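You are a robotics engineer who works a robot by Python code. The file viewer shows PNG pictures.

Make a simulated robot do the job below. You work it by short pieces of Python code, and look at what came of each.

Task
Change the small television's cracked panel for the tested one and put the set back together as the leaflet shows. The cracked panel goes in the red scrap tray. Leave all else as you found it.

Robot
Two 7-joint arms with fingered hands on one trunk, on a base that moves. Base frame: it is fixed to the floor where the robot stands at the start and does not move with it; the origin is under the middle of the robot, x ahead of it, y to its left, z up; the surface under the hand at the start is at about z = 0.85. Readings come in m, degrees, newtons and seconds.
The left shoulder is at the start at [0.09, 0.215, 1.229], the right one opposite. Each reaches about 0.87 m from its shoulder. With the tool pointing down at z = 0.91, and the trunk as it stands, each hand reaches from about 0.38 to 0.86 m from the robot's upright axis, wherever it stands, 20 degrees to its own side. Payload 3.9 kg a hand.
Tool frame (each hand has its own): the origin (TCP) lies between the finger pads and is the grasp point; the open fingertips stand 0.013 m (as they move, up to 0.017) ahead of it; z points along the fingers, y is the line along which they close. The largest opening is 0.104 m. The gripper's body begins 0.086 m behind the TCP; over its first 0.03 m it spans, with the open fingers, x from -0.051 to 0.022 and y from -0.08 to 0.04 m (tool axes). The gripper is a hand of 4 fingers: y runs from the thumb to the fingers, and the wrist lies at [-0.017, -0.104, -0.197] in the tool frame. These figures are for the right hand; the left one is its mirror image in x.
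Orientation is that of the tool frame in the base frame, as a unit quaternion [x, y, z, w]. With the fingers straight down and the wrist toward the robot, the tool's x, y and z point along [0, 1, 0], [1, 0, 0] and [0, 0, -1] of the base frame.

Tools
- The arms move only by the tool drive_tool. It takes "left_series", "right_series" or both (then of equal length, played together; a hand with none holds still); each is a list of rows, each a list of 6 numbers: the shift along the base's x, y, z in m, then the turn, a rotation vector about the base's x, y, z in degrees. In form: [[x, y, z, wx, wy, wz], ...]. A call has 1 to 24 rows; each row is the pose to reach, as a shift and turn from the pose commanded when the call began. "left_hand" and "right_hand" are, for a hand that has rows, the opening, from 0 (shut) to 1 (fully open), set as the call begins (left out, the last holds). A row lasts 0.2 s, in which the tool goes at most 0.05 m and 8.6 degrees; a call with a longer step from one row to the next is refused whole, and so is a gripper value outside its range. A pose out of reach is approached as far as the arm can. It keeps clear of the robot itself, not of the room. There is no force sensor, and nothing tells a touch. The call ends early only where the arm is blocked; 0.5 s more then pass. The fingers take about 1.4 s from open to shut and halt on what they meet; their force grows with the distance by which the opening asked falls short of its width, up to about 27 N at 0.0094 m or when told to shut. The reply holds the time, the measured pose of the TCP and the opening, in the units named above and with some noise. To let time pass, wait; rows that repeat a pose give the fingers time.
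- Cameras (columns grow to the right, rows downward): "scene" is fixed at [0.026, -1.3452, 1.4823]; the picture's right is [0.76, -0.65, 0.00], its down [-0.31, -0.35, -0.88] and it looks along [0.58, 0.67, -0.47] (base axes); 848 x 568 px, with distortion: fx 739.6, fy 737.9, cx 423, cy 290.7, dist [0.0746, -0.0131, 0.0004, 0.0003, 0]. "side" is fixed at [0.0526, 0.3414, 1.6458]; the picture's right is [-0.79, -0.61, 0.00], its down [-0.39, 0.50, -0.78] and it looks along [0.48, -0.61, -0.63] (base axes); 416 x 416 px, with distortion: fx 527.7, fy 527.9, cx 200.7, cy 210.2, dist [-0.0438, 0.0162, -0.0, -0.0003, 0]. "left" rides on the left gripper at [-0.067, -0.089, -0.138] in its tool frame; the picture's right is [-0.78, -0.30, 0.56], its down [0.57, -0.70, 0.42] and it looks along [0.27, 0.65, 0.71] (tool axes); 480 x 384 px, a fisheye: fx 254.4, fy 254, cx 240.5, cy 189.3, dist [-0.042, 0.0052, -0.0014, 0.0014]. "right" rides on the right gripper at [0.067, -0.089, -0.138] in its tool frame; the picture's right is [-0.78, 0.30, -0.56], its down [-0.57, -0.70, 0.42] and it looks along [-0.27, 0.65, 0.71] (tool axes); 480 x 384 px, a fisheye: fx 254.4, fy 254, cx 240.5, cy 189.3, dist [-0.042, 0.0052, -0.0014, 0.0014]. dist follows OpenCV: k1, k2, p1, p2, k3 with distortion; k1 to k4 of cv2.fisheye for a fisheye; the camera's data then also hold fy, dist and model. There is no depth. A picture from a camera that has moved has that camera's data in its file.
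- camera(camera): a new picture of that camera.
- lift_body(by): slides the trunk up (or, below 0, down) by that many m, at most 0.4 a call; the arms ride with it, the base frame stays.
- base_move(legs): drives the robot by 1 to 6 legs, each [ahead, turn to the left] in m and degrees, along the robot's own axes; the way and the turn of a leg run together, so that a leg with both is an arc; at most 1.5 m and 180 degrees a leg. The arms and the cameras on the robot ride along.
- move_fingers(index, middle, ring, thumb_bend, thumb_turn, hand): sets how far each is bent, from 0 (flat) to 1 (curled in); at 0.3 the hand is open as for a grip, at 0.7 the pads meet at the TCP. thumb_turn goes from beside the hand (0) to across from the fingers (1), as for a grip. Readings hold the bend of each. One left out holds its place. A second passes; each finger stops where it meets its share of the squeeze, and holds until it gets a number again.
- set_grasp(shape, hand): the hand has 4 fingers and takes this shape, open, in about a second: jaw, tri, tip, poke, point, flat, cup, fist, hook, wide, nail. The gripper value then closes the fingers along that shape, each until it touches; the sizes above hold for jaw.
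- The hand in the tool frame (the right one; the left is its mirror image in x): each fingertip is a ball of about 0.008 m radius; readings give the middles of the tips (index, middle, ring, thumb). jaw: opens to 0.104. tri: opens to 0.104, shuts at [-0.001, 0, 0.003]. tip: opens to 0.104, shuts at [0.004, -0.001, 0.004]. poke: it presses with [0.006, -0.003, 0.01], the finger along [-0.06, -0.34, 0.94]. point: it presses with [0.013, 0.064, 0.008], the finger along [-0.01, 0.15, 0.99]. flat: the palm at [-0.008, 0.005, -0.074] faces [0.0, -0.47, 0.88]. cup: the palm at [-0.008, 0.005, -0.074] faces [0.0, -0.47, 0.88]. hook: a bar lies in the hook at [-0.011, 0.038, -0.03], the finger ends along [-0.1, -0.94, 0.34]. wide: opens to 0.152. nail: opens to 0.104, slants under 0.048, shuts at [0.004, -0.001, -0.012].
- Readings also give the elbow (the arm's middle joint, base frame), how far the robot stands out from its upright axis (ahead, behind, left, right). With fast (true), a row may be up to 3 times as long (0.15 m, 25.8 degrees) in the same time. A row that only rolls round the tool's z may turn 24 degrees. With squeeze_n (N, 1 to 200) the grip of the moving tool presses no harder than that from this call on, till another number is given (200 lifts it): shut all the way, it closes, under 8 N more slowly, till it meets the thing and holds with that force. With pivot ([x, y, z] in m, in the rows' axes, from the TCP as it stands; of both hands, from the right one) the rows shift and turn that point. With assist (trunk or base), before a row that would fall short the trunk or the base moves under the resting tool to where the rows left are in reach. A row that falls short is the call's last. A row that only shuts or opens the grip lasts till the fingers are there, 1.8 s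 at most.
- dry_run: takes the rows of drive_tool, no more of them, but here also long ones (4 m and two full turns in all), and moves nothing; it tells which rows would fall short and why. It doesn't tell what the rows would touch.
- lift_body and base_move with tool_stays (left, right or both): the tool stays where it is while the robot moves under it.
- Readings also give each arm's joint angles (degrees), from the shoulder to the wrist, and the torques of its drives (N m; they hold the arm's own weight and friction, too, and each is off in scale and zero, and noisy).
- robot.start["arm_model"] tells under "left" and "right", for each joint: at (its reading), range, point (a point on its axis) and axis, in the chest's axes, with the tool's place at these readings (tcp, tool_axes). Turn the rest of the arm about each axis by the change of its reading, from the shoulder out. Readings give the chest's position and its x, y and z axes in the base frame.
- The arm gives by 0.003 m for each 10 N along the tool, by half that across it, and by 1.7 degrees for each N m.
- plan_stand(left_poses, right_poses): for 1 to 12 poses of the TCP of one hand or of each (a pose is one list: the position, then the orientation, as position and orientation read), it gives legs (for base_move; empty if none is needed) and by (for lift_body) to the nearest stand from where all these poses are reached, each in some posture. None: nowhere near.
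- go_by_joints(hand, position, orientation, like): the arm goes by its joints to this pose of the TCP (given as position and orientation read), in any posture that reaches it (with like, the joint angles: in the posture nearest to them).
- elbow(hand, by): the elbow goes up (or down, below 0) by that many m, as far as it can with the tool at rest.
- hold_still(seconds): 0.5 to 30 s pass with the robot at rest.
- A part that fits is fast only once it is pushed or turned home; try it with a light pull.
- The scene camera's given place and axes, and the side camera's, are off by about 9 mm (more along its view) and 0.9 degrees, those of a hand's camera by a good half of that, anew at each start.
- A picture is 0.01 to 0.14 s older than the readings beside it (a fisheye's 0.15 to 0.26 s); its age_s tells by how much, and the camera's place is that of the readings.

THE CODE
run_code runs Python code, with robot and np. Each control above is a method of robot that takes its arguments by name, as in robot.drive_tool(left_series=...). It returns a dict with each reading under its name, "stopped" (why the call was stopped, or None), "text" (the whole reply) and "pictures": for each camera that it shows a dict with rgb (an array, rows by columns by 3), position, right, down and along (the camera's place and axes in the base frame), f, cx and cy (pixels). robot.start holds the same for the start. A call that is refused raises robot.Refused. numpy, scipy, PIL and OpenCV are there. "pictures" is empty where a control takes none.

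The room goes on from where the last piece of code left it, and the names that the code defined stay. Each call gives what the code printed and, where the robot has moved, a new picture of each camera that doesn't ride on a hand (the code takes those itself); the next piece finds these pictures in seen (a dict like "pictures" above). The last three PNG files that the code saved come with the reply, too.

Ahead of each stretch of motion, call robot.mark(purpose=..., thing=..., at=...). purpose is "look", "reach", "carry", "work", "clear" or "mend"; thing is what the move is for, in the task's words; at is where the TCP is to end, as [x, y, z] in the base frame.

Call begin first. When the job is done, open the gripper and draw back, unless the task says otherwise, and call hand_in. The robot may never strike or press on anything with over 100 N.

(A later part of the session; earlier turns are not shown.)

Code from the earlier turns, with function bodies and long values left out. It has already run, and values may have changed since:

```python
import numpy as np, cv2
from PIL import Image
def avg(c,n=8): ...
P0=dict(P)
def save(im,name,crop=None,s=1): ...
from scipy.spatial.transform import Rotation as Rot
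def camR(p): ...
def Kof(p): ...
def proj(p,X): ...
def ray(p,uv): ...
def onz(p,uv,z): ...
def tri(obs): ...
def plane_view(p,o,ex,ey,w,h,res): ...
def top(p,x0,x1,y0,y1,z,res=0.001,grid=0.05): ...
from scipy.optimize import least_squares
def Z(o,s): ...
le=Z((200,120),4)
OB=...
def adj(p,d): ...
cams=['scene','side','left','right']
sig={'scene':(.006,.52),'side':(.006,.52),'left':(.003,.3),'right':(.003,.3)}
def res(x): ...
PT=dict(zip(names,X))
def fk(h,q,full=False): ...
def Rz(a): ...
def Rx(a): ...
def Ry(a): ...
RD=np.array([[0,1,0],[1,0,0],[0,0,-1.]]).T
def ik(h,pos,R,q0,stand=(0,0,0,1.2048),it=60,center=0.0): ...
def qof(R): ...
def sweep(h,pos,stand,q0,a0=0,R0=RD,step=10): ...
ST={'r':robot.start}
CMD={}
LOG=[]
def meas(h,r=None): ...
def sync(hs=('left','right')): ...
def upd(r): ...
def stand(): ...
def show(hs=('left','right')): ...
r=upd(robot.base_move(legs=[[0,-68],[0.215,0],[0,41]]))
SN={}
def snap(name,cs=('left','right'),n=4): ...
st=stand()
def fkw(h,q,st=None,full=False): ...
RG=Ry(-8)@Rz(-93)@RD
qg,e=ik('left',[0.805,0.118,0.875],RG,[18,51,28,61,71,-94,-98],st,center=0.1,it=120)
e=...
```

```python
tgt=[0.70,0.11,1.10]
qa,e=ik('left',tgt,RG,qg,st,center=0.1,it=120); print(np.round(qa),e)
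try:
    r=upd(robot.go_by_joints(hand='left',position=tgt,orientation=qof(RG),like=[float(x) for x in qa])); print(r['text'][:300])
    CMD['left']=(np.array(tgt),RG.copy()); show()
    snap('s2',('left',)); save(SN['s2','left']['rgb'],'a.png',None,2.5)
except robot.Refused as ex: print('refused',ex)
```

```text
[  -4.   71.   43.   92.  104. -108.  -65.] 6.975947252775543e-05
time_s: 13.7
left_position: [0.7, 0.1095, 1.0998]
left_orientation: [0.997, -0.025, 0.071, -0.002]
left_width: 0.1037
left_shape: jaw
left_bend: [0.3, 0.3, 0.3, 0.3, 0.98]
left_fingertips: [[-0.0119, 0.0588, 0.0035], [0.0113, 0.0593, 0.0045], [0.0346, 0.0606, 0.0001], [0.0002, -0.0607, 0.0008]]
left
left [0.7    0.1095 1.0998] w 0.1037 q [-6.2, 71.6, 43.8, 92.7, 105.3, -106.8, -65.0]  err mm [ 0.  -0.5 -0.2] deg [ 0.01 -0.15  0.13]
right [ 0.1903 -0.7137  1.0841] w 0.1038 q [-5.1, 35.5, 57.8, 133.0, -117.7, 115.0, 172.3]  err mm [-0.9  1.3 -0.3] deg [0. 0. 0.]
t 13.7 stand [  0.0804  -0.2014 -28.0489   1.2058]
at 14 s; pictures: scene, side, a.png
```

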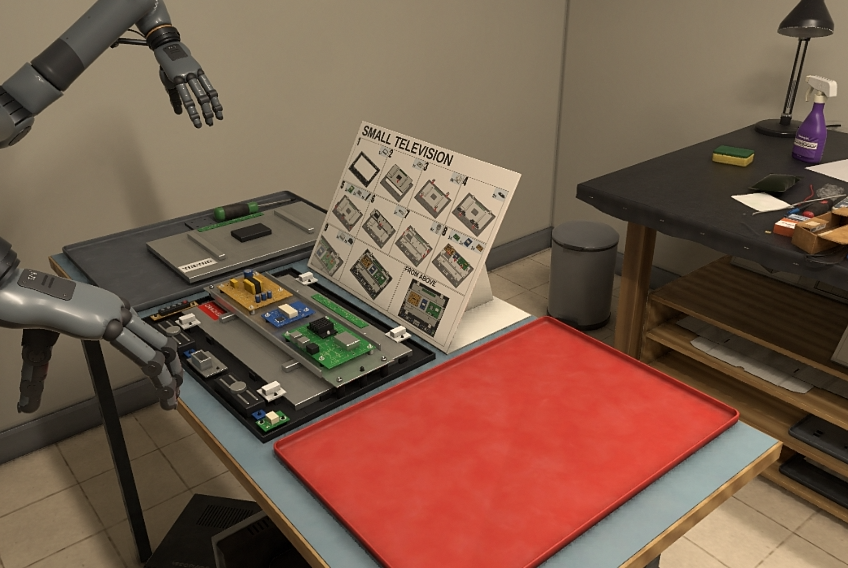

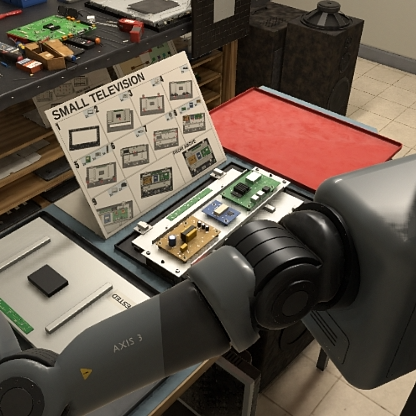

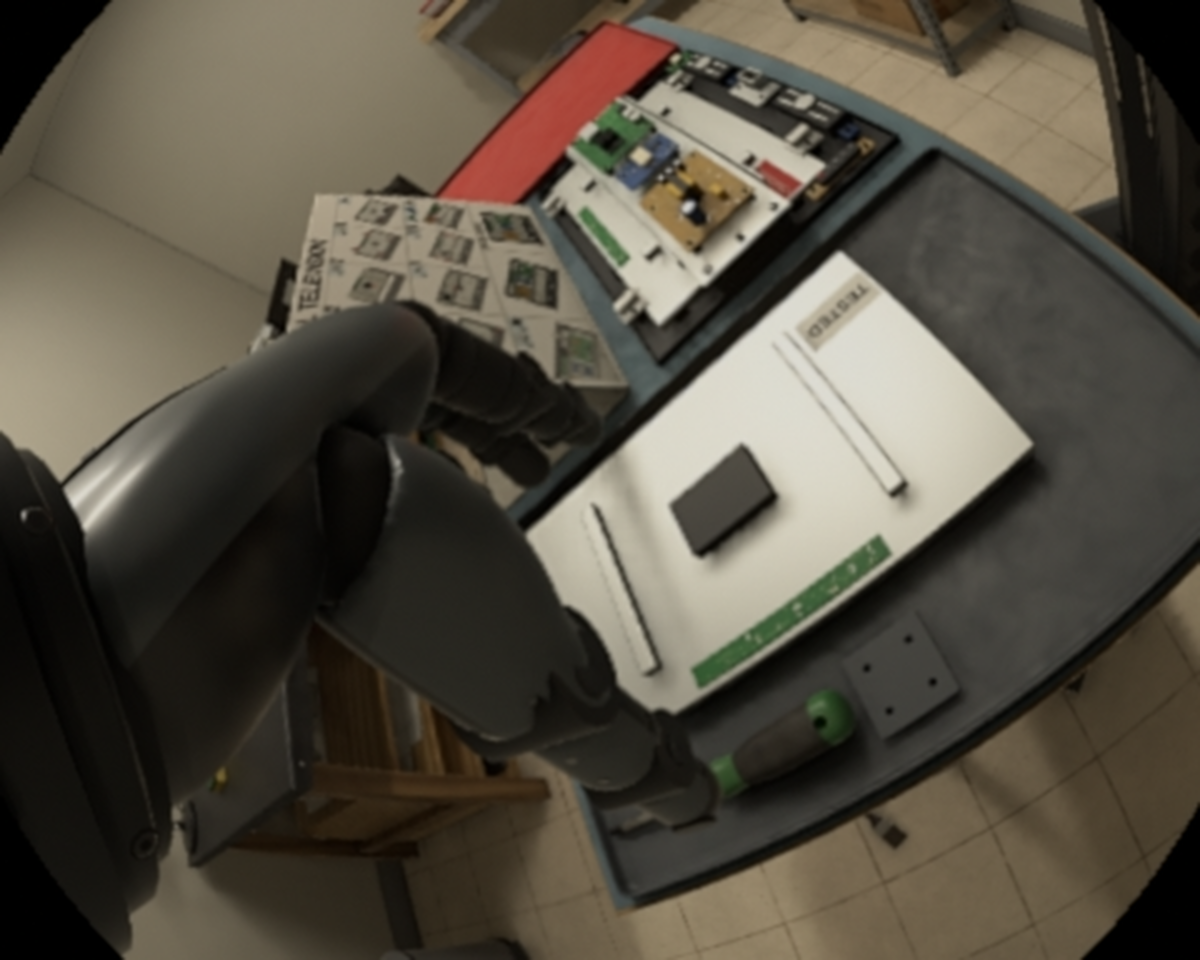

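```python
def rv(R): return np.degrees(Rot.from_matrix(R).as_rotvec())
def Rv(w): return Rot.from_rotvec(np.radians(w)).as_matrix()
def path(start,wps,v=0.04,w=8.0,ease=True,n=None,tip=None):
    """poses along waypoints; tip: tool-frame point that is to run straight"""
    tp=np.zeros(3) if tip is None else np.array(tip)
    W=[(np.array(p,float)+R@tp,R) for p,R in [start]+list(wps)]
    L=[max(np.linalg.norm(W[i+1][0]-W[i][0])/v,np.linalg.norm(rv(W[i+1][1]@W[i][1].T))/w,1e-6) for i in range(len(W)-1)]
    S=np.r_[0,np.cumsum(L)]; T=S[-1]
    k=n or max(1,int(np.ceil(T+(1.0 if ease and T>1.5 else 0)-1e-6)))
    sp=np.ones(k)
    if ease and k>2: sp[0]=sp[-1]=0.5
    u=np.cumsum(sp)/sp.sum()*T; out=[]
    for s_ in u:
        i=min(np.searchsorted(S,s_-1e-9,side='right')-1,len(L)-1); f=(s_-S[i])/L[i]
        R=Rv(f*rv(W[i+1][1]@W[i][1].T))@W[i][1]; out.append((W[i][0]+f*(W[i+1][0]-W[i][0])-R@tp,R))
    return out
def rows_of(h,poses):
    p0,R0=CMD[h]; out=[]; prev=np.zeros(3)
    for p,R in poses:
        w=rv(R@R0.T); a=np.linalg.norm(w)
        if a>1e-6:
            c=[w*(a+360*k)/a for k in(-1,0,1)]; w=min(c,key=lambda x:np.linalg.norm(x-prev))
        prev=w; out.append([round(float(x),5) for x in np.r_[p-p0,w]])
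    return out
def play(left=None,right=None,lh=None,rh=None,quiet=False,**kw):
    S={h:list(s) for h,s in(('left',left),('right',right)) if s}
    n=max(len(s) for s in S.values())
    for h in S: S[h]+=[S[h][-1]]*(n-len(S[h]))
    nb=int(np.ceil(n/24)); cuts=np.linspace(0,n,nb+1).round().astype(int)
    for a,b in zip(cuts[:-1],cuts[1:]):
        args={h+'_series':rows_of(h,S[h][a:b]) for h in S}
        if a==0:
            if lh is not None: args['left_hand']=float(lh)
            if rh is not None: args['right_hand']=float(rh)
        r=upd(robot.drive_tool(**args,**kw))
        for h in S: CMD[h]=(S[h][b-1][0].copy(),S[h][b-1][1].copy())
        LOG[-1]['cmd']={h:(CMD[h][0].copy(),CMD[h][1].copy()) for h in S}
        if r.get('stopped'):
            show(tuple(S)); sync(tuple(S)); return r
    if not quiet: show(tuple(S))
    return r
def go(h,wps,grip=None,v=0.04,w=8.0,n=None,tip=None,ease=True,**kw):
    s=path(CMD[h],wps,v,w,ease,n,tip)
    return play(**{h:s,('lh' if h=='left' else 'rh'):grip},**kw)
def dry(h,wps,**kw):
    r=robot.dry_run(**{h+'_series':rows_of(h,wps)},**kw); print(r['text']); return r
r=upd(robot.set_grasp(shape='tri',hand='left')); print(r['left_fingertips'],r['left_bend'],r['left_width'])
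r=go('left',[([0.785,0.116,0.965],RG)],grip=0.56)
print(r['left_fingertips'],r['left_bend'],r['left_width'])
snap('s3',('left','scene'),6); save(SN['s3','left']['rgb'],'a.png',None,2.5); save(SN['s3','scene']['rgb'],'b.png',(130,90,330,260),6)
```

```text
[[-0.0119, 0.0588, 0.0035], [0.0113, 0.0593, 0.0045], [0.0302, -0.0065, -0.0488], [0.0002, -0.0607, 0.0008]] [0.3, 0.3, 0.92, 0.3, 0.98] 0.1039
left [0.7832 0.1151 0.9648] w 0.0601 q [10.8, 70.2, 14.5, 68.2, 98.3, -94.3, -84.3]  err mm [-1.8 -0.9 -0.2] deg [0.01 0.08 0.13]
t 16.1 stand [  0.0798  -0.2017 -28.0489   1.2069]
[[-0.01, 0.0358, 0.0032], [0.0107, 0.0373, 0.0042], [0.0302, -0.0067, -0.0541], [-0.0002, -0.039, 0.0029]] [0.48, 0.47, 0.95, 0.46, 0.99] 0.0601
at 16 s; pictures: scene, side, a.png, b.png
```

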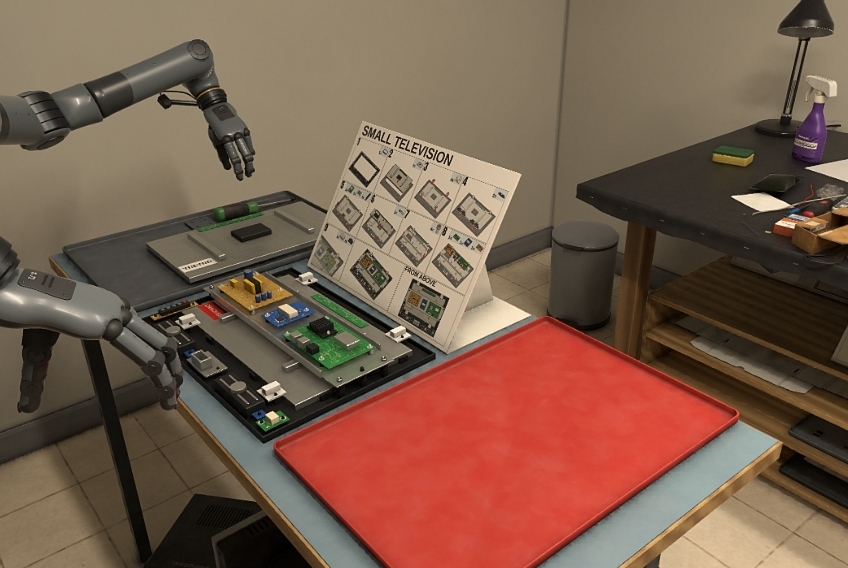

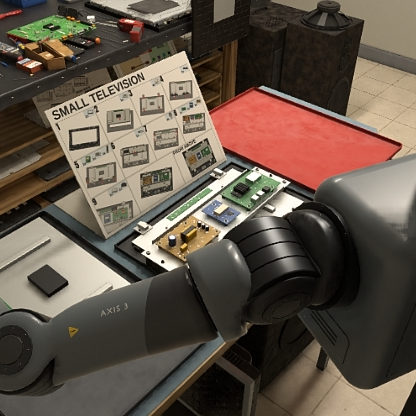

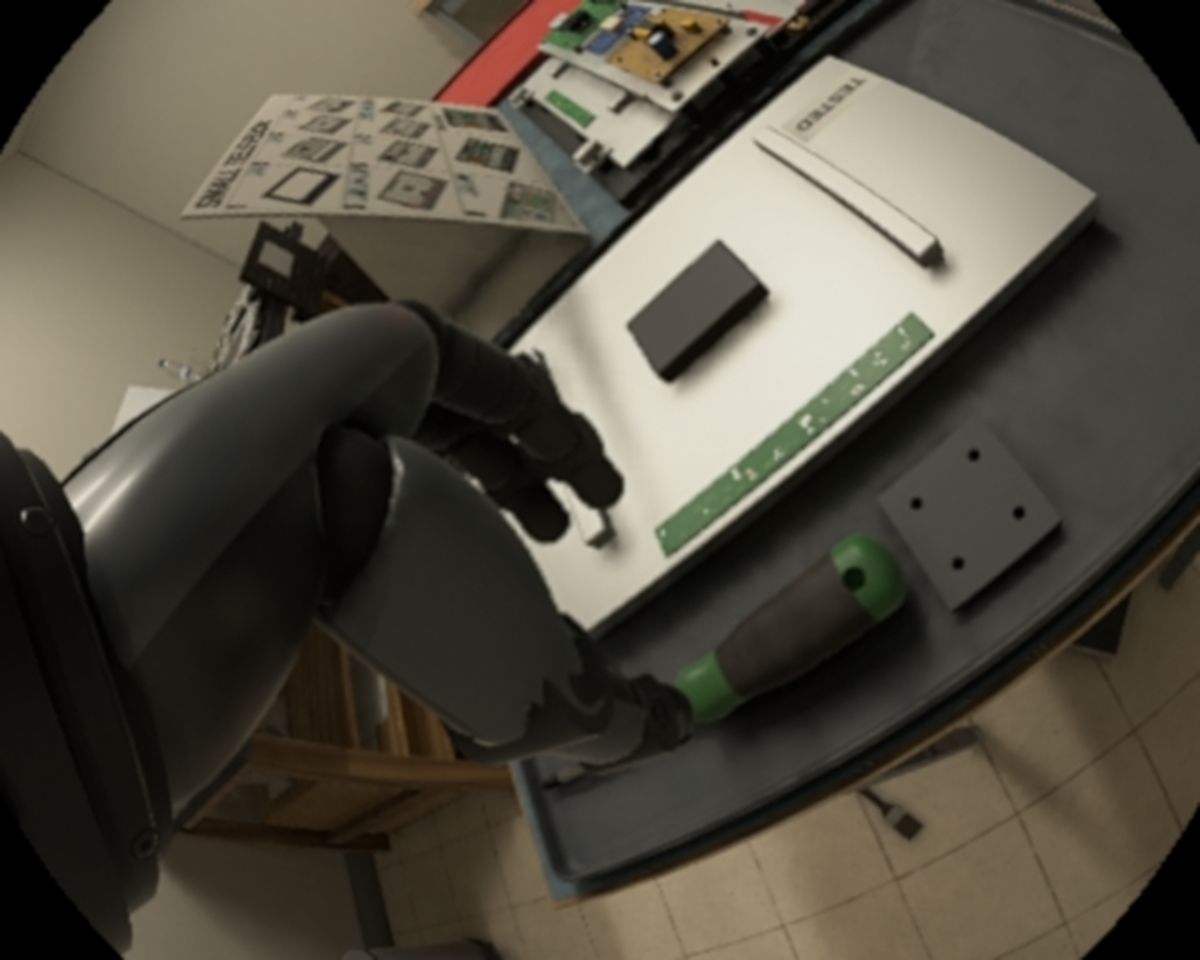

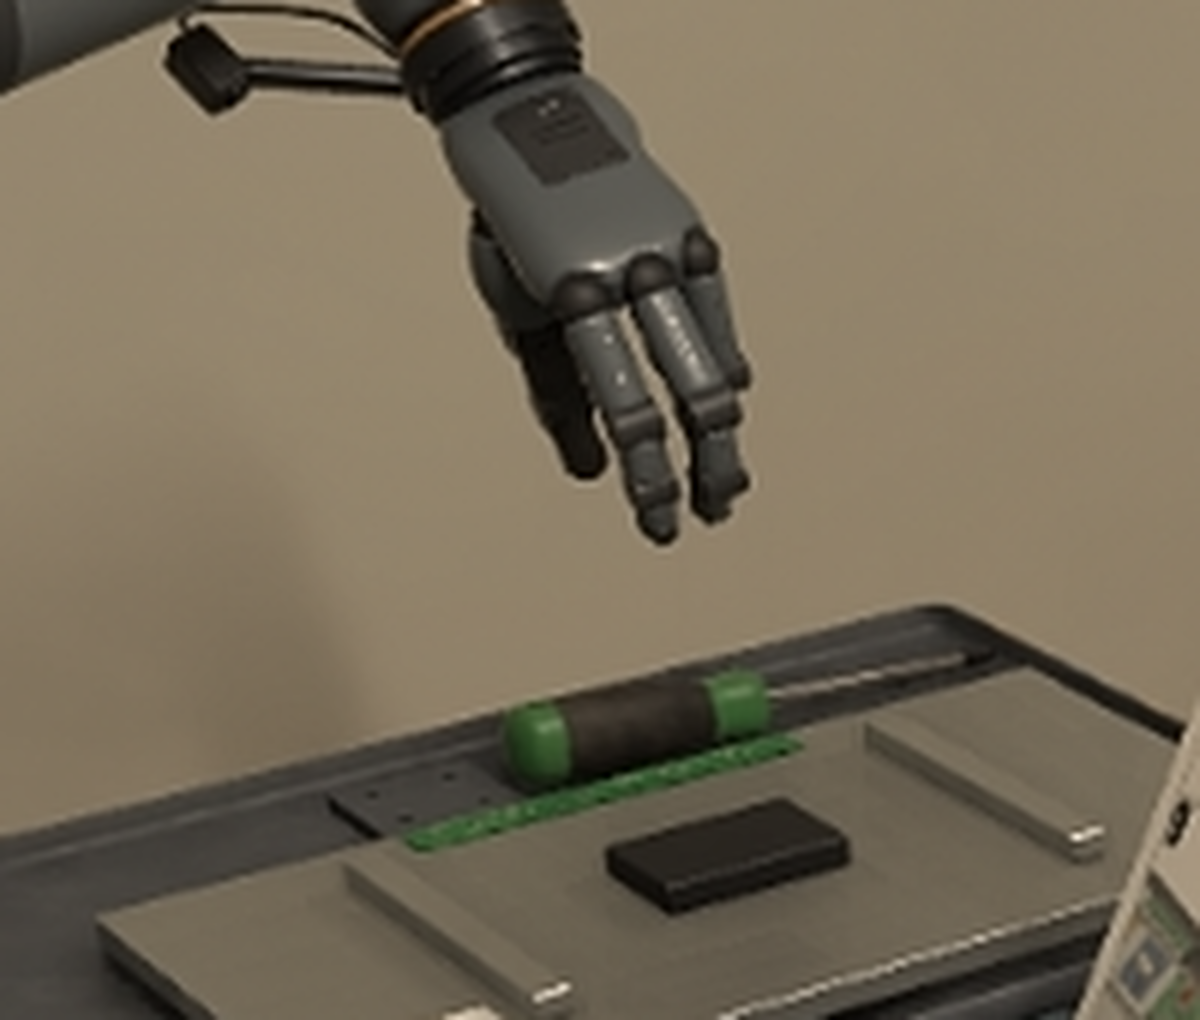

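```python
OBS={}  # (snap,cam)-> {name:uv}
for n,o in OB.items():
    for c,uv in o.items(): OBS.setdefault(('s0',c),{})[n]=uv
def addobs(key,f,**k):
    for n,uv in k.items(): OBS.setdefault(key,{})[n]=f(*uv)
z25=Z((0,0),2.5)
addobs(('s1','left'),z25,sRF=(860,605),pinR=(903,630),sRN=(948,656),spR=(998,843),blN=(748,894),blF=(722,820),pRN=(1008,716),pRF=(790,588),bRN=(1100,728),leafLL=(503,878),leafTL=(243,745))
addobs(('s1','right'),z25,sRF=(314,157),pinR=(302,183),sRN=(290,213),spR=(134,295),pRN=(246,284),bRN=(257,372),blN=(66,137),blF=(121,110))
addobs(('s2','left'),z25,tNR=(840,252),tNL=(1032,444),h1=(908,638),h2=(867,667),h3=(932,682),h4=(889,711),box1=(744,445),box2=(775,492),box3=(700,551),box4=(670,507),sLN=(783,204),pinL=(741,238),sLF=(707,268),leafLL=(629,387),tg1=(881,535),tg2=(892,553),tg3=(699,688),tg4=(691,670),hang=(819,722))
addobs(('s3','left'),z25,tNR=(829,56),tNL=(1096,196),h1=(973,455),h2=(916,503),h3=(1018,513),h4=(958,563),box1=(721,241),box2=(766,286),box3=(662,374),box4=(628,326),sLN=(752,31),pinL=(716,63),sLF=(677,96),tg1=(914,313),tg2=(935,336),tg3=(667,556),tg4=(655,531),leafLL=(590,236),leafTL=(183,216),hang=(854,578),drvtip=(545,785))
z6=Z((130,90),6)
addobs(('s0','scene'),z6,h3=(374,795),h4=(449,776),h1=(410,819),h2=(487,800))
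addobs(('s0','left'),le,tg1=(298,668),tg4=(214,433),tg3=(194,443),box4=(402,387),box2=(380,548))
def mount(p,d,e=np.zeros(6)):
    R=camR(p); q=dict(p); q['position']=p['position']+R@d[:3]+e[:3]
    R=Rot.from_rotvec(e[3:]).as_matrix()@R@Rot.from_rotvec(d[3:]).as_matrix(); q['right'],q['down'],q['along']=R.T; return q
MT={c:np.zeros(6) for c in cams}; EP={}
def cam(key): return mount(SN[key],MT[key[1]],EP.get(key,np.zeros(6)))
def BA(verbose=True,sp=0.0007,sr=0.08):
    keys=list(OBS); hk=[k for k in keys if k[1] in('left','right')]
    nm=sorted({n for k in keys for n in OBS[k]}); nm=[n for n in nm if sum(n in OBS[k] for k in keys)>=2]
    X0=np.array([PT[n] if n in PT else tri([(cam(k),OBS[k][n]) for k in keys if n in OBS[k]])[0] for n in nm])
    ix={k:[i for i,n in enumerate(nm) if n in OBS[k]] for k in keys}; uv={k:np.array([OBS[k][nm[i]] for i in ix[k]]) for k in keys}
    nh=len(hk)
    def res(x):
        M=x[:24].reshape(4,6); E=x[24:24+6*nh].reshape(-1,6); X=x[24+6*nh:].reshape(-1,3); out=[]
        for k in keys:
            q=mount(SN[k],M[cams.index(k[1])],E[hk.index(k)] if k in hk else np.zeros(6))
            out.append(((proj(q,X[ix[k]])-uv[k])/0.3).ravel())
        for i,c in enumerate(cams): out+= [M[i,:3]/sig[c][0],np.degrees(M[i,3:])/sig[c][1]/1.5]
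        out+=[(E[:,:3]/sp).ravel(),(np.degrees(E[:,3:])/sr).ravel()]
        return np.concatenate(out)
    x0=np.r_[np.concatenate([MT[c] for c in cams]),np.concatenate([EP.get(k,np.zeros(6)) for k in hk]),X0.ravel()]
    s=least_squares(res,x0,loss='soft_l1',x_scale=0.01,max_nfev=30)
    for i,c in enumerate(cams): MT[c]=s.x[6*i:6*i+6]; print(c,np.round(MT[c][:3]*1000,1),np.round(np.degrees(MT[c][3:]),2))
    for i,k in enumerate(hk):
        EP[k]=s.x[24+6*i:30+6*i]
        if verbose: print(k,np.round(EP[k][:3]*1000,1),np.round(np.degrees(EP[k][3:]),2))
    for n,x in zip(nm,s.x[24+6*nh:].reshape(-1,3)):
        PT[n]=x; er={k:np.linalg.norm(proj(cam(k),x)[0]-OBS[k][n]) for k in keys if n in OBS[k]}; w=max(er,key=er.get)
        if verbose: print(n,np.round(x,4),len(er),'worst',w,round(er[w],1))
BA()
Image.fromarray(top(cam(('s3','left')),0.64,0.95,0.03,0.2,0.872,res=0.0003,grid=0.02)).save('a.png')
Image.fromarray(plane_view(mount(SN['s3','scene'],MT['scene']),[0.70,0.12,0.91],[1,0,0],[0,0,-1],0.25,0.07,0.0002)).save('b.png')
```

```text
scene [ 3.3 -4.8  3.8] [0.31 0.89 1.21]
side [5.5 7.2 1.8] [-0.03  0.09 -0.58]
left [-1.6  3.2  0.9] [ 0.08  0.12 -0.09]
right [2.9 4.4 2.2] [0.34 0.33 0.05]
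('s0', 'right') [-1.7 -0.5 -0.9] [-0.04  0.02  0.  ]
('s0', 'left') [-0.3  1.6 -0.6] [-0.01  0.09  0.03]
('s1', 'left') [ 1.1 -0.2  1.5] [ 0.02 -0.16 -0.06]
('s1', 'right') [ 1.2 -0.   0.5] [-0.01 -0.16 -0.01]
('s2', 'left') [ 0.2 -0.2 -1.2] [ 0.06 -0.01  0.01]
('s3', 'left') [-0.8  0.7  0.3] [-0.05  0.16 -0.03]
bLF [ 0.7061 -0.2063  0.8603] 4 worst ('s0', 'left') 0.9
bLN [ 0.4021 -0.1997  0.8597] 4 worst ('s0', 'left') 1.1
bRF [ 0.6966 -0.625   0.8639] 2 worst ('s0', 'side') 0.8
bRN [ 0.3925 -0.6189  0.8605] 4 worst ('s1', 'right') 0.5
blF [ 0.5987 -0.4194  0.8948] 6 worst ('s1', 'left') 1.3
blN [ 0.5433 -0.3898  0.8952] 5 worst ('s1', 'right') 1.1
box1 [ 0.6839 -0.0594  0.8815] 2 worst ('s2', 'left') 0.2
box2 [ 0.6859 -0.0156  0.8776] 3 worst ('s0', 'left') 0.7
box3 [ 0.754  -0.0226  0.8769] 2 worst ('s2', 'left') 1.1
box4 [ 0.7529 -0.0637  0.882 ] 3 worst ('s2', 'left') 0.6
cap [ 0.5867 -0.2594  0.9128] 4 worst ('s0', 'left') 0.4
chLN [ 0.5239 -0.206   0.8801] 4 worst ('s0', 'side') 0.6
drvtip [0.9223 0.1127 0.86  ] 4 worst ('s0', 'right') 1.4
gLF [ 0.6737 -0.3396  0.8665] 4 worst ('s0', 'left') 0.7
gLN [ 0.6602 -0.3399  0.8654] 4 worst ('s0', 'side') 0.6
h1 [0.6732 0.1117 0.8595] 3 worst ('s0', 'scene') 0.5
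h2 [0.703  0.1101 0.8597] 3 worst ('s2', 'left') 0.2
h3 [0.6751 0.1423 0.8602] 3 worst ('s2', 'left') 0.2
h4 [0.7048 0.1407 0.8603] 3 worst ('s2', 'left') 0.2
hang [0.7372 0.1261 0.8833] 2 worst ('s2', 'left') 0.3
leafLL [ 0.7397 -0.2117  0.8544] 7 worst ('s1', 'left') 1.5
leafTL [ 0.8873 -0.2173  1.115 ] 4 worst ('s1', 'left') 8.3
pLF [ 0.6805 -0.2333  0.8649] 4 worst ('s0', 'scene') 1.0
pLN [ 0.4684 -0.2289  0.8656] 3 worst ('s0', 'side') 0.4
pRF [ 0.6725 -0.5977  0.8667] 3 worst ('s0', 'side') 0.3
pRN [ 0.461  -0.5929  0.8653] 4 worst ('s1', 'left') 1.3
pinL [ 0.5758 -0.2162  0.883 ] 5 worst ('s0', 'side') 0.4
pinR [ 0.5662 -0.609   0.8858] 4 worst ('s1', 'left') 0.1
red [ 0.4835 -0.2155  0.8718] 4 worst ('s0', 'right') 0.3
sLF [ 0.6158 -0.2172  0.8837] 5 worst ('s2', 'left') 0.5
sLN [ 0.5352 -0.215   0.8835] 6 worst ('s2', 'left') 3.6
sRF [ 0.6065 -0.61    0.8855] 4 worst ('s1', 'left') 0.2
sRN [ 0.5261 -0.6084  0.8854] 4 worst ('s0', 'side') 0.2
spL [ 0.4217 -0.3027  0.8791] 3 worst ('s0', 'side') 0.4
spR [ 0.4165 -0.5163  0.8803] 5 worst ('s0', 'right') 0.4
tFL [0.9046 0.0597 0.8741] 3 worst ('s0', 'right') 0.3
tFR [ 0.8951 -0.1565  0.8708] 2 worst ('s0', 'right') 0.1
tNL [0.5437 0.0781 0.8706] 5 worst ('s0', 'left') 1.4
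tNR [ 0.5314 -0.1355  0.8719] 6 worst ('s0', 'left') 0.4
tg1 [0.6493 0.053  0.8724] 3 worst ('s0', 'left') 1.2
tg2 [0.6503 0.0662 0.8692] 2 worst ('s2', 'left') 0.1
tg3 [0.8005 0.0589 0.8737] 3 worst ('s0', 'left') 0.6
tg4 [0.7995 0.0447 0.8743] 3 worst ('s2', 'left') 0.2
at 16 s; pictures: a.png, b.png
```

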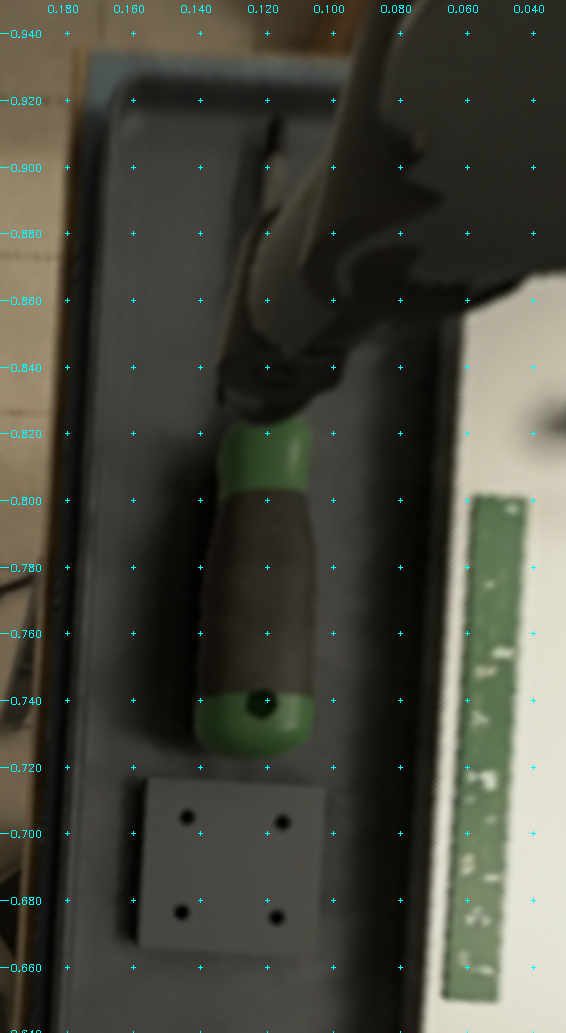

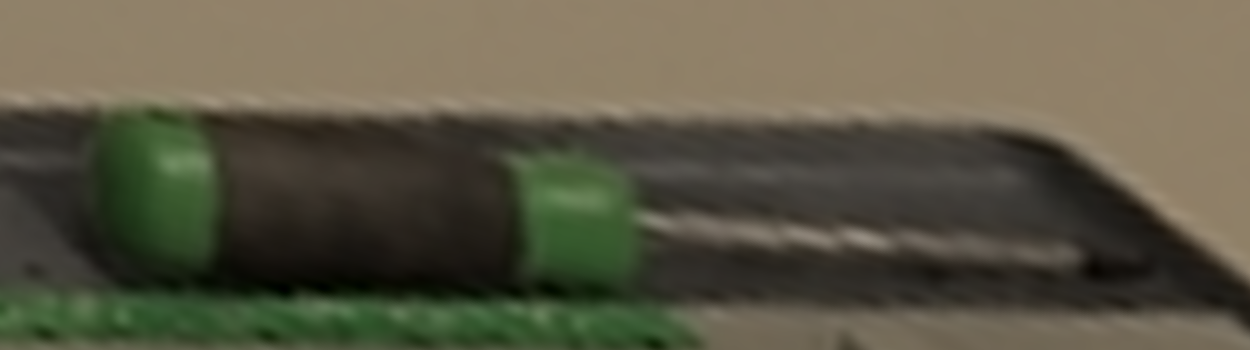

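```python
PG=np.array([0.800,0.1205,0.871])
robot.mark(purpose='reach',thing='screwdriver',at=PG.tolist())
r=go('left',[(PG+[0,0,0.04],RG),(PG,RG)],grip=0.45,v=0.025)
snap('s4',('left','scene'),4)
r=go('left',[(PG,RG)],grip=0.0)
print(r['left_fingertips'],r['left_bend'],r['left_width'])
snap('s5',('left','scene'),4)
save(SN['s4','left']['rgb'],'a.png',None,2); save(SN['s5','left']['rgb'],'b.png',None,2); save(SN['s5','scene']['rgb'],'c.png',(170,130,320,250),6)
```

```text
left [0.8001 0.1199 0.8701] w 0.0458 q [18.8, 63.0, 6.4, 53.0, 91.8, -89.5, -96.2]  err mm [ 0.1 -0.6 -0.9] deg [ 0.13 -0.04  0.02]
t 17.6 stand [  0.0799  -0.2018 -28.0462   1.2069]
left [0.8    0.1195 0.8698] w 0.0204 q [18.7, 63.0, 6.4, 53.1, 91.8, -89.5, -96.1]  err mm [ 0.  -1.  -1.2] deg [ 0.13 -0.04  0.02]
t 19.3 stand [  0.0799  -0.2017 -28.0462   1.2068]
[[-0.0082, 0.0189, 0.0044], [0.0108, 0.0188, 0.0044], [0.0301, -0.0078, -0.0594], [-0.0002, -0.018, 0.0039]] [0.61, 0.62, 0.98, 0.62, 1.0] 0.0204
at 19 s; pictures: scene, side, a.png, b.png, c.png
```

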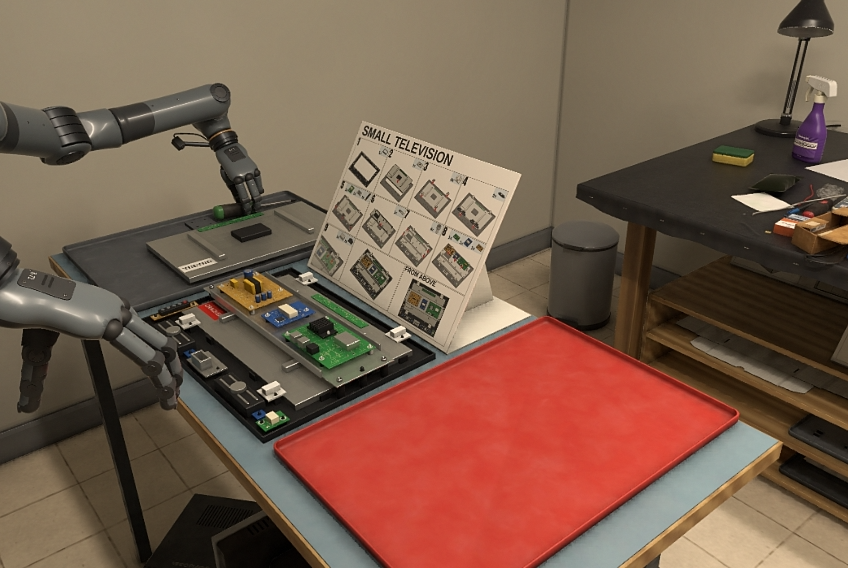

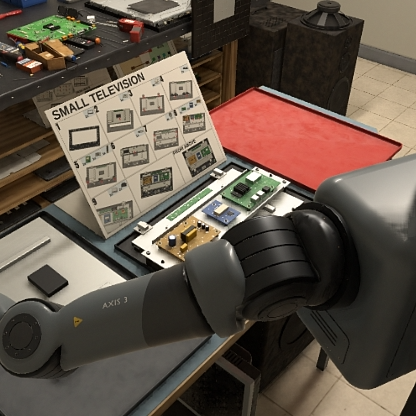

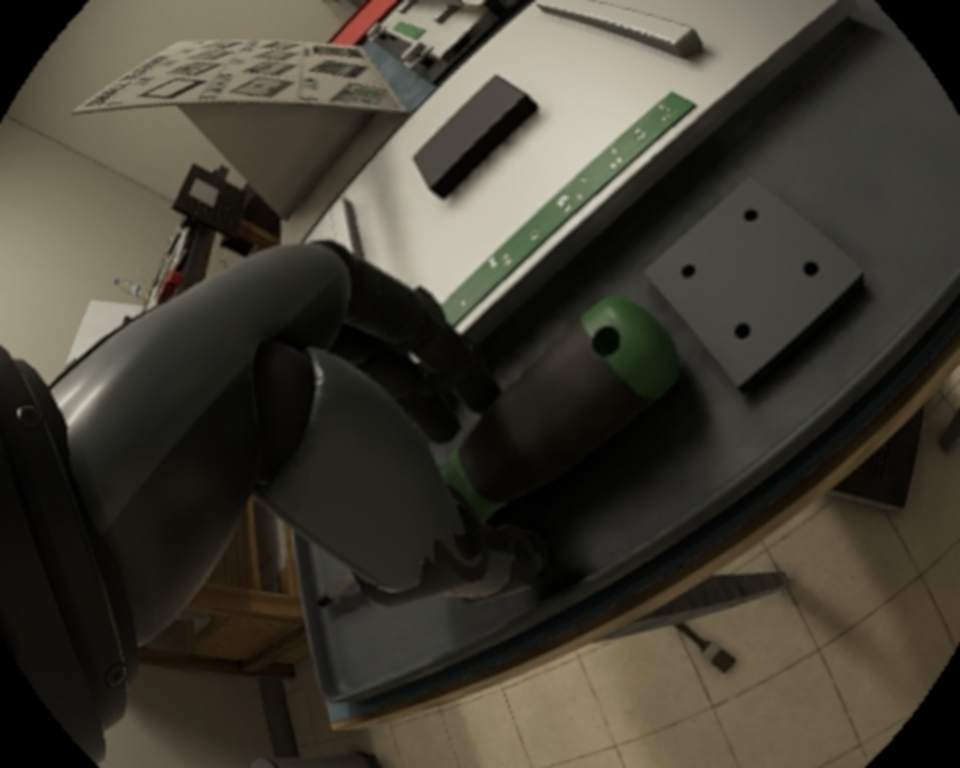

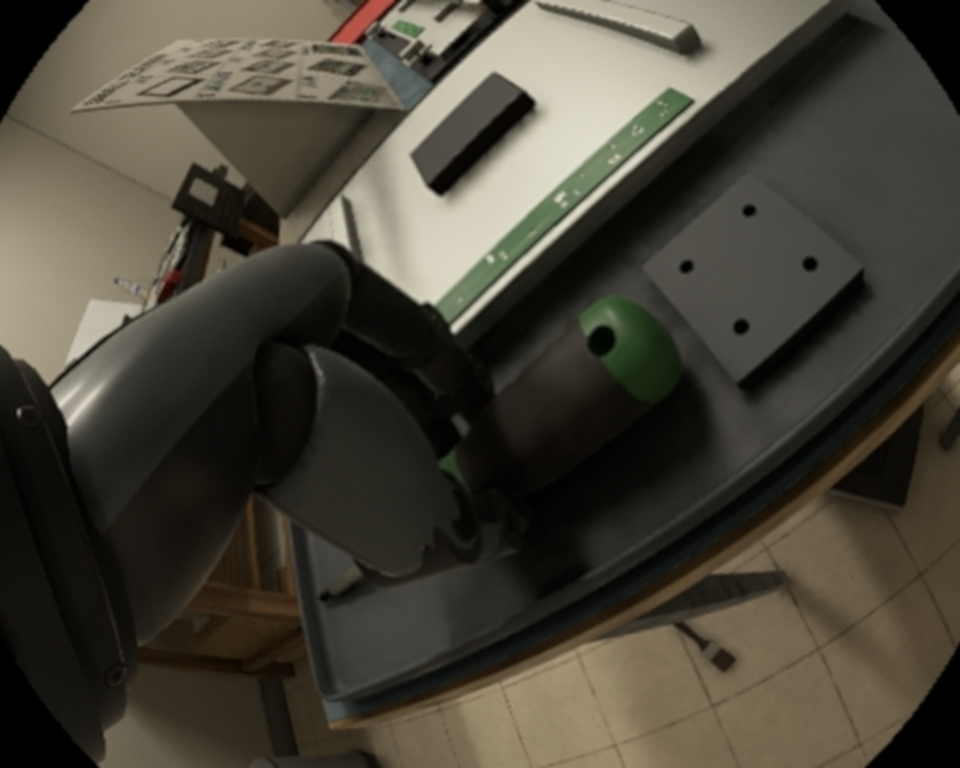

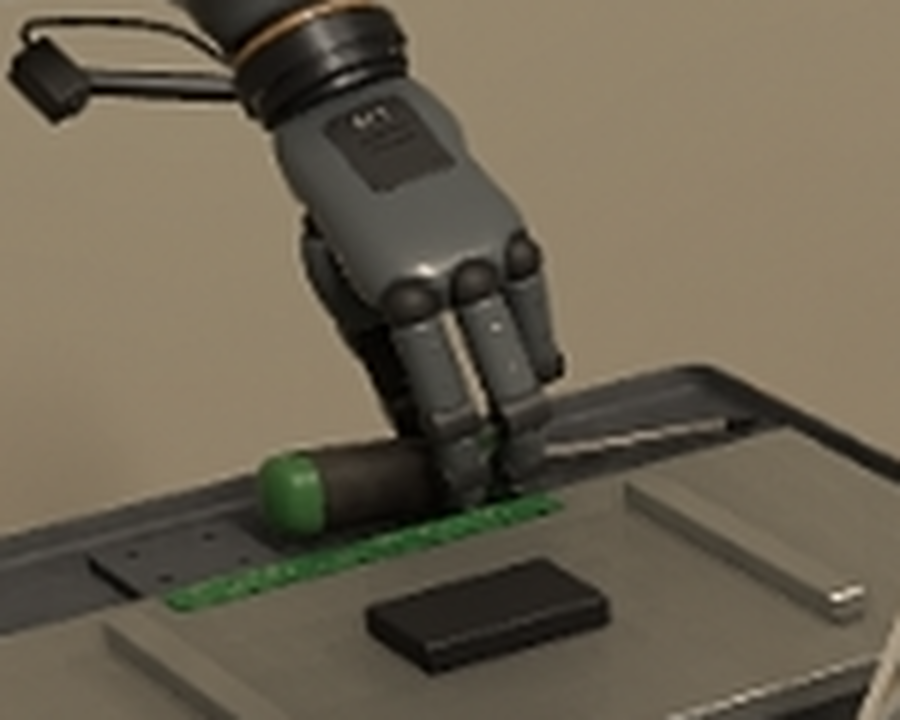

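```python
robot.mark(purpose='carry',thing='screwdriver',at=[0.55,-0.17,1.10])
GRASP_DRV=(CMD['left'][0].copy(),CMD['left'][1].copy())
z0=stand()[3]
r=upd(robot.lift_body(by=0.24)); 
for h in CMD: CMD[h]=(CMD[h][0]+[0,0,0.24],CMD[h][1])
show()
snap('s6',('left','scene'),4); save(SN['s6','left']['rgb'],'a.png',None,2)
# driver axis (butt->tip) in the left tool frame
dW=np.array([0.2,-0.0115,-0.008]); dW/=np.linalg.norm(dW); dL=RG.T@dW; print(dL)
def align(a,b):
    a=np.array(a,float);b=np.array(b,float);a/=np.linalg.norm(a);b/=np.linalg.norm(b); c=np.cross(a,b); s_=np.linalg.norm(c)
    return np.eye(3) if s_<1e-9 else Rot.from_rotvec(c/s_*np.arctan2(s_,a@b)).as_matrix()
ql=ST['r']['left_joint angles']
for H in ([0.55,-0.17,1.10],[0.52,-0.25,1.10]):
  for yaw in (55,70,85):
    RH=Rz(yaw)@align(dW,[0,0,-1])@RG
    for hd in(-28,0):
        q,e=ik('left',H,RH,[-10,0,-5,110,70,-70,0],(0.08,-0.2,hd,1.447),center=0.1,it=150); print(H,yaw,hd,np.round(q),round(e,4),np.round(fkw('left',q,(0.08,-0.2,hd,1.447),True)[2][[3,5]],2).tolist())
```

```text
left [0.8    0.1185 1.109 ] w 0.0195 q [18.5, 63.7, 5.4, 53.5, 93.1, -89.0, -95.8]  err mm [ 0. -2. -2.] deg [ 0.13 -0.04  0.02]
right [ 0.1904 -0.7155  1.3233] w 0.1038 q [-4.9, 35.7, 58.0, 132.9, -117.6, 115.2, 172.5]  err mm [-0.8 -0.5 -1.1] deg [0. 0. 0.]
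t 22.8 stand [  0.0811  -0.2017 -28.0462   1.4447]
[0.98395016 0.00587154 0.17834685]
[0.55, -0.17, 1.1] 55 -28 [-14.  15.  23. 103. 101. -86.   0.] 0.0 [[0.24, 0.07, 1.17], [0.59, 0.05, 1.12]]
[0.55, -0.17, 1.1] 55 0 [ 12.   9.  -2.  85.  91. -87.   0.] 0.0 [[0.24, 0.06, 1.17], [0.59, 0.05, 1.12]]
[0.55, -0.17, 1.1] 70 -28 [-23.   8.  24. 113.  96. -74.   2.] 0.0 [[0.19, 0.05, 1.18], [0.53, 0.05, 1.12]]
[0.55, -0.17, 1.1] 70 0 [  1.   5.  -1.  98.  85. -76.   5.] 0.0 [[0.18, 0.05, 1.16], [0.53, 0.05, 1.12]]
[0.55, -0.17, 1.1] 85 -28 [-31.  -0.  21. 121.  91. -61.   3.] 0.0 [[0.13, 0.03, 1.19], [0.48, 0.04, 1.12]]
[0.55, -0.17, 1.1] 85 0 [-10.   0.  -3. 108.  76. -64.   8.] 0.0 [[0.13, 0.02, 1.16], [0.48, 0.04, 1.12]]
[0.52, -0.25, 1.1] 55 -28 [-16.   9.  13. 110.  93. -78.   3.] 0.0 [[0.22, 0.04, 1.17], [0.56, -0.03, 1.12]]
[0.52, -0.25, 1.1] 55 0 [  7.   4. -11.  91.  85. -80.   3.] 0.0 [[0.22, 0.03, 1.16], [0.56, -0.03, 1.12]]
[0.52, -0.25, 1.1] 70 -28 [-26.   2.  12. 119.  87. -66.   4.] 0.0 [[0.16, 0.02, 1.18], [0.5, -0.03, 1.12]]
[0.52, -0.25, 1.1] 70 0 [ -4.   0. -11. 103.  77. -68.   7.] 0.0 [[0.16, 0.02, 1.16], [0.5, -0.03, 1.12]]
[0.52, -0.25, 1.1] 85 -28 [-35.  -5.   7. 126.  80. -52.   4.] 0.0 [[0.1, 0.0, 1.19], [0.45, -0.04, 1.12]]
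[0.52, -0.25, 1.1] 85 0 [-16.  -4. -15. 112.  67. -56.   9.] 0.0 [[0.1, -0.0, 1.16], [0.45, -0.04, 1.12]]
at 23 s; pictures: scene, side, a.png
```

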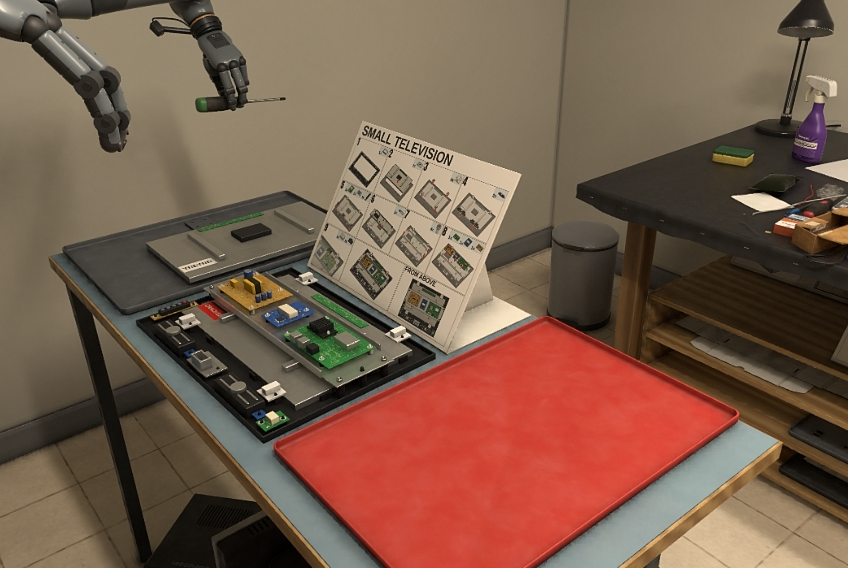

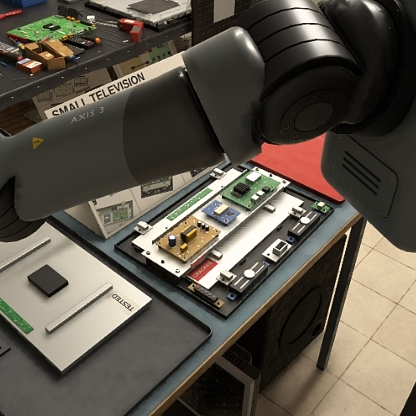

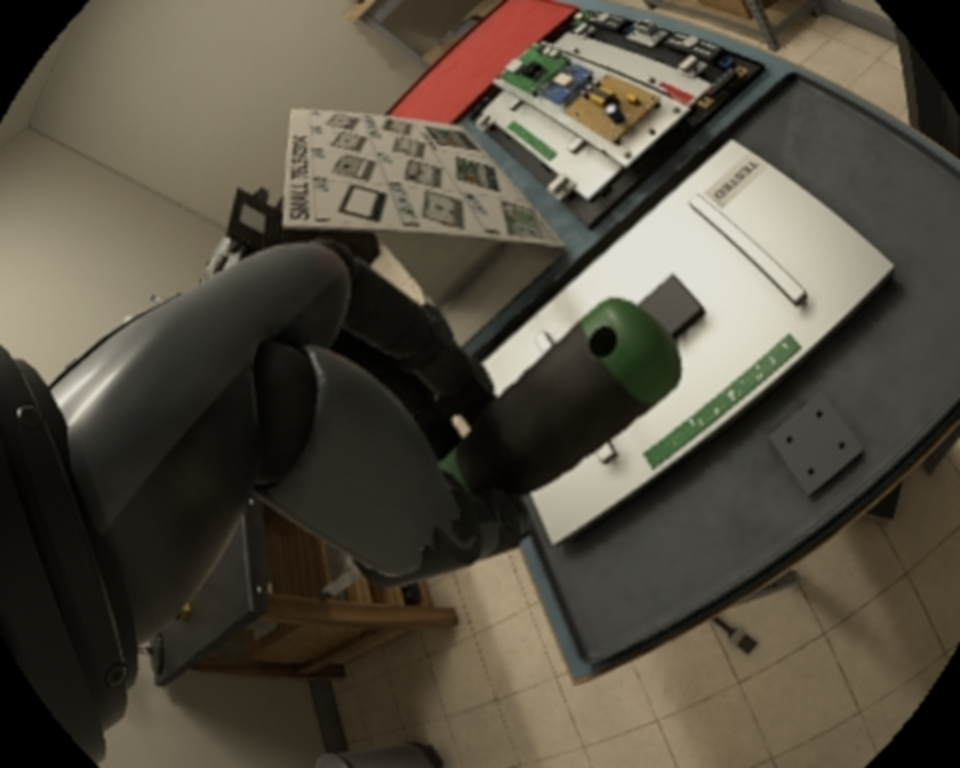

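```python
H=np.array([0.52,-0.25,1.10]); RH=Rz(72)@align(dW,[0,0,-1])@RG
robot.mark(purpose='carry',thing='screwdriver',at=H.tolist())
d=dry('left',path(CMD['left'],[(H,RH)]))
if 'short' not in d['text'] or 'no row' in d['text'].lower():
    go('left',[(H,RH)])
    r=upd(robot.base_move(legs=[[0,28]],tool_stays='left')); sync(('right',)); show()
```

```text
every row is in reach
left fingertips at the last pose, as now bent (base frame): [[0.535, -0.262, 1.107], [0.536, -0.258, 1.088], [0.54, -0.185, 1.081], [0.502, -0.246, 1.099]]
left [ 0.5174 -0.2501  1.0997] w 0.0189 q [-29.7, 30.6, -0.9, 120.4, 107.7, -39.3, 0.6]  err mm [-2.6 -0.1 -0.3] deg [0.23 0.01 0.04]
t 26.2 stand [  0.0806  -0.2003 -28.0462   1.4455]
left [ 0.5182 -0.2498  1.0987] w 0.0184 q [1.2, 24.3, -27.4, 105.7, 95.3, -44.7, 9.2]  err mm [-1.8  0.2 -1.3] deg [-0.09 -0.19 -0.28]
right [ 0.4194 -0.6034  1.3243] w 0.1038 q [-4.3, 35.2, 57.9, 132.9, -118.1, 115.8, 172.2]  err mm [0. 0. 0.] deg [0. 0. 0.]
t 31.0 stand [ 0.0805 -0.2004 -0.0172  1.4452]
at 31 s; pictures: scene, side
```

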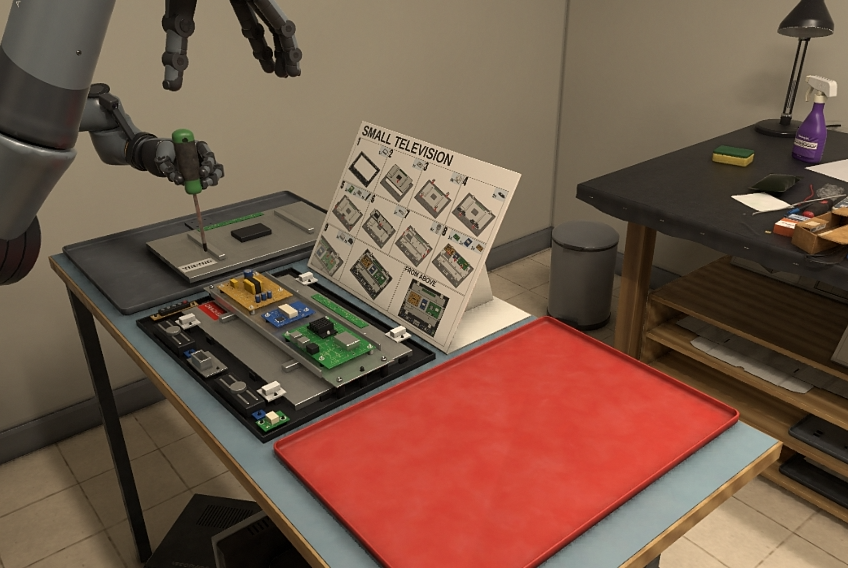

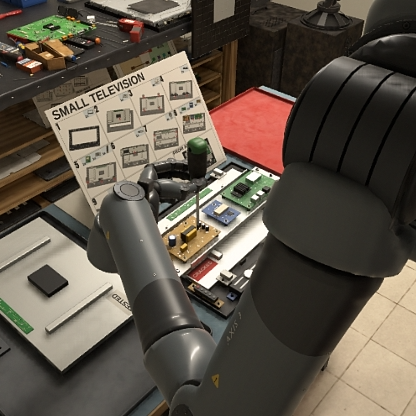

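```python
snap('s7',('left','right','scene','side'),4)
print(ST['r']['left_fingertips'],ST['r']['left_bend'])
def side_by(ims,name,s=1):
    ims=[cv2.resize(i,None,fx=s,fy=s,interpolation=cv2.INTER_LANCZOS4) for i in ims]; h=max(i.shape[0] for i in ims)
    Image.fromarray(np.concatenate([np.pad(i,((0,h-i.shape[0]),(0,4),(0,0))) for i in ims],1)).save(name)
def gam(im,g=0.6): return (255*(im/255.)**g).astype(np.uint8)
side_by([gam(SN[k,'left']['rgb'][130:320,150:350]) for k in('s5','s7')],'a.png',4)
save(gam(SN['s7','scene']['rgb']),'b.png',(120,110,250,270),6); save(SN['s7','right']['rgb'],'c.png',None,2)
```

```text
[[-0.0082, 0.0189, 0.0044], [0.0113, 0.0187, 0.0043], [0.0298, -0.0037, -0.0652], [0.0005, -0.0195, 0.0025]] [0.62, 0.63, 1.0, 0.62, 1.0]
at 31 s; pictures: a.png, b.png, c.png
```

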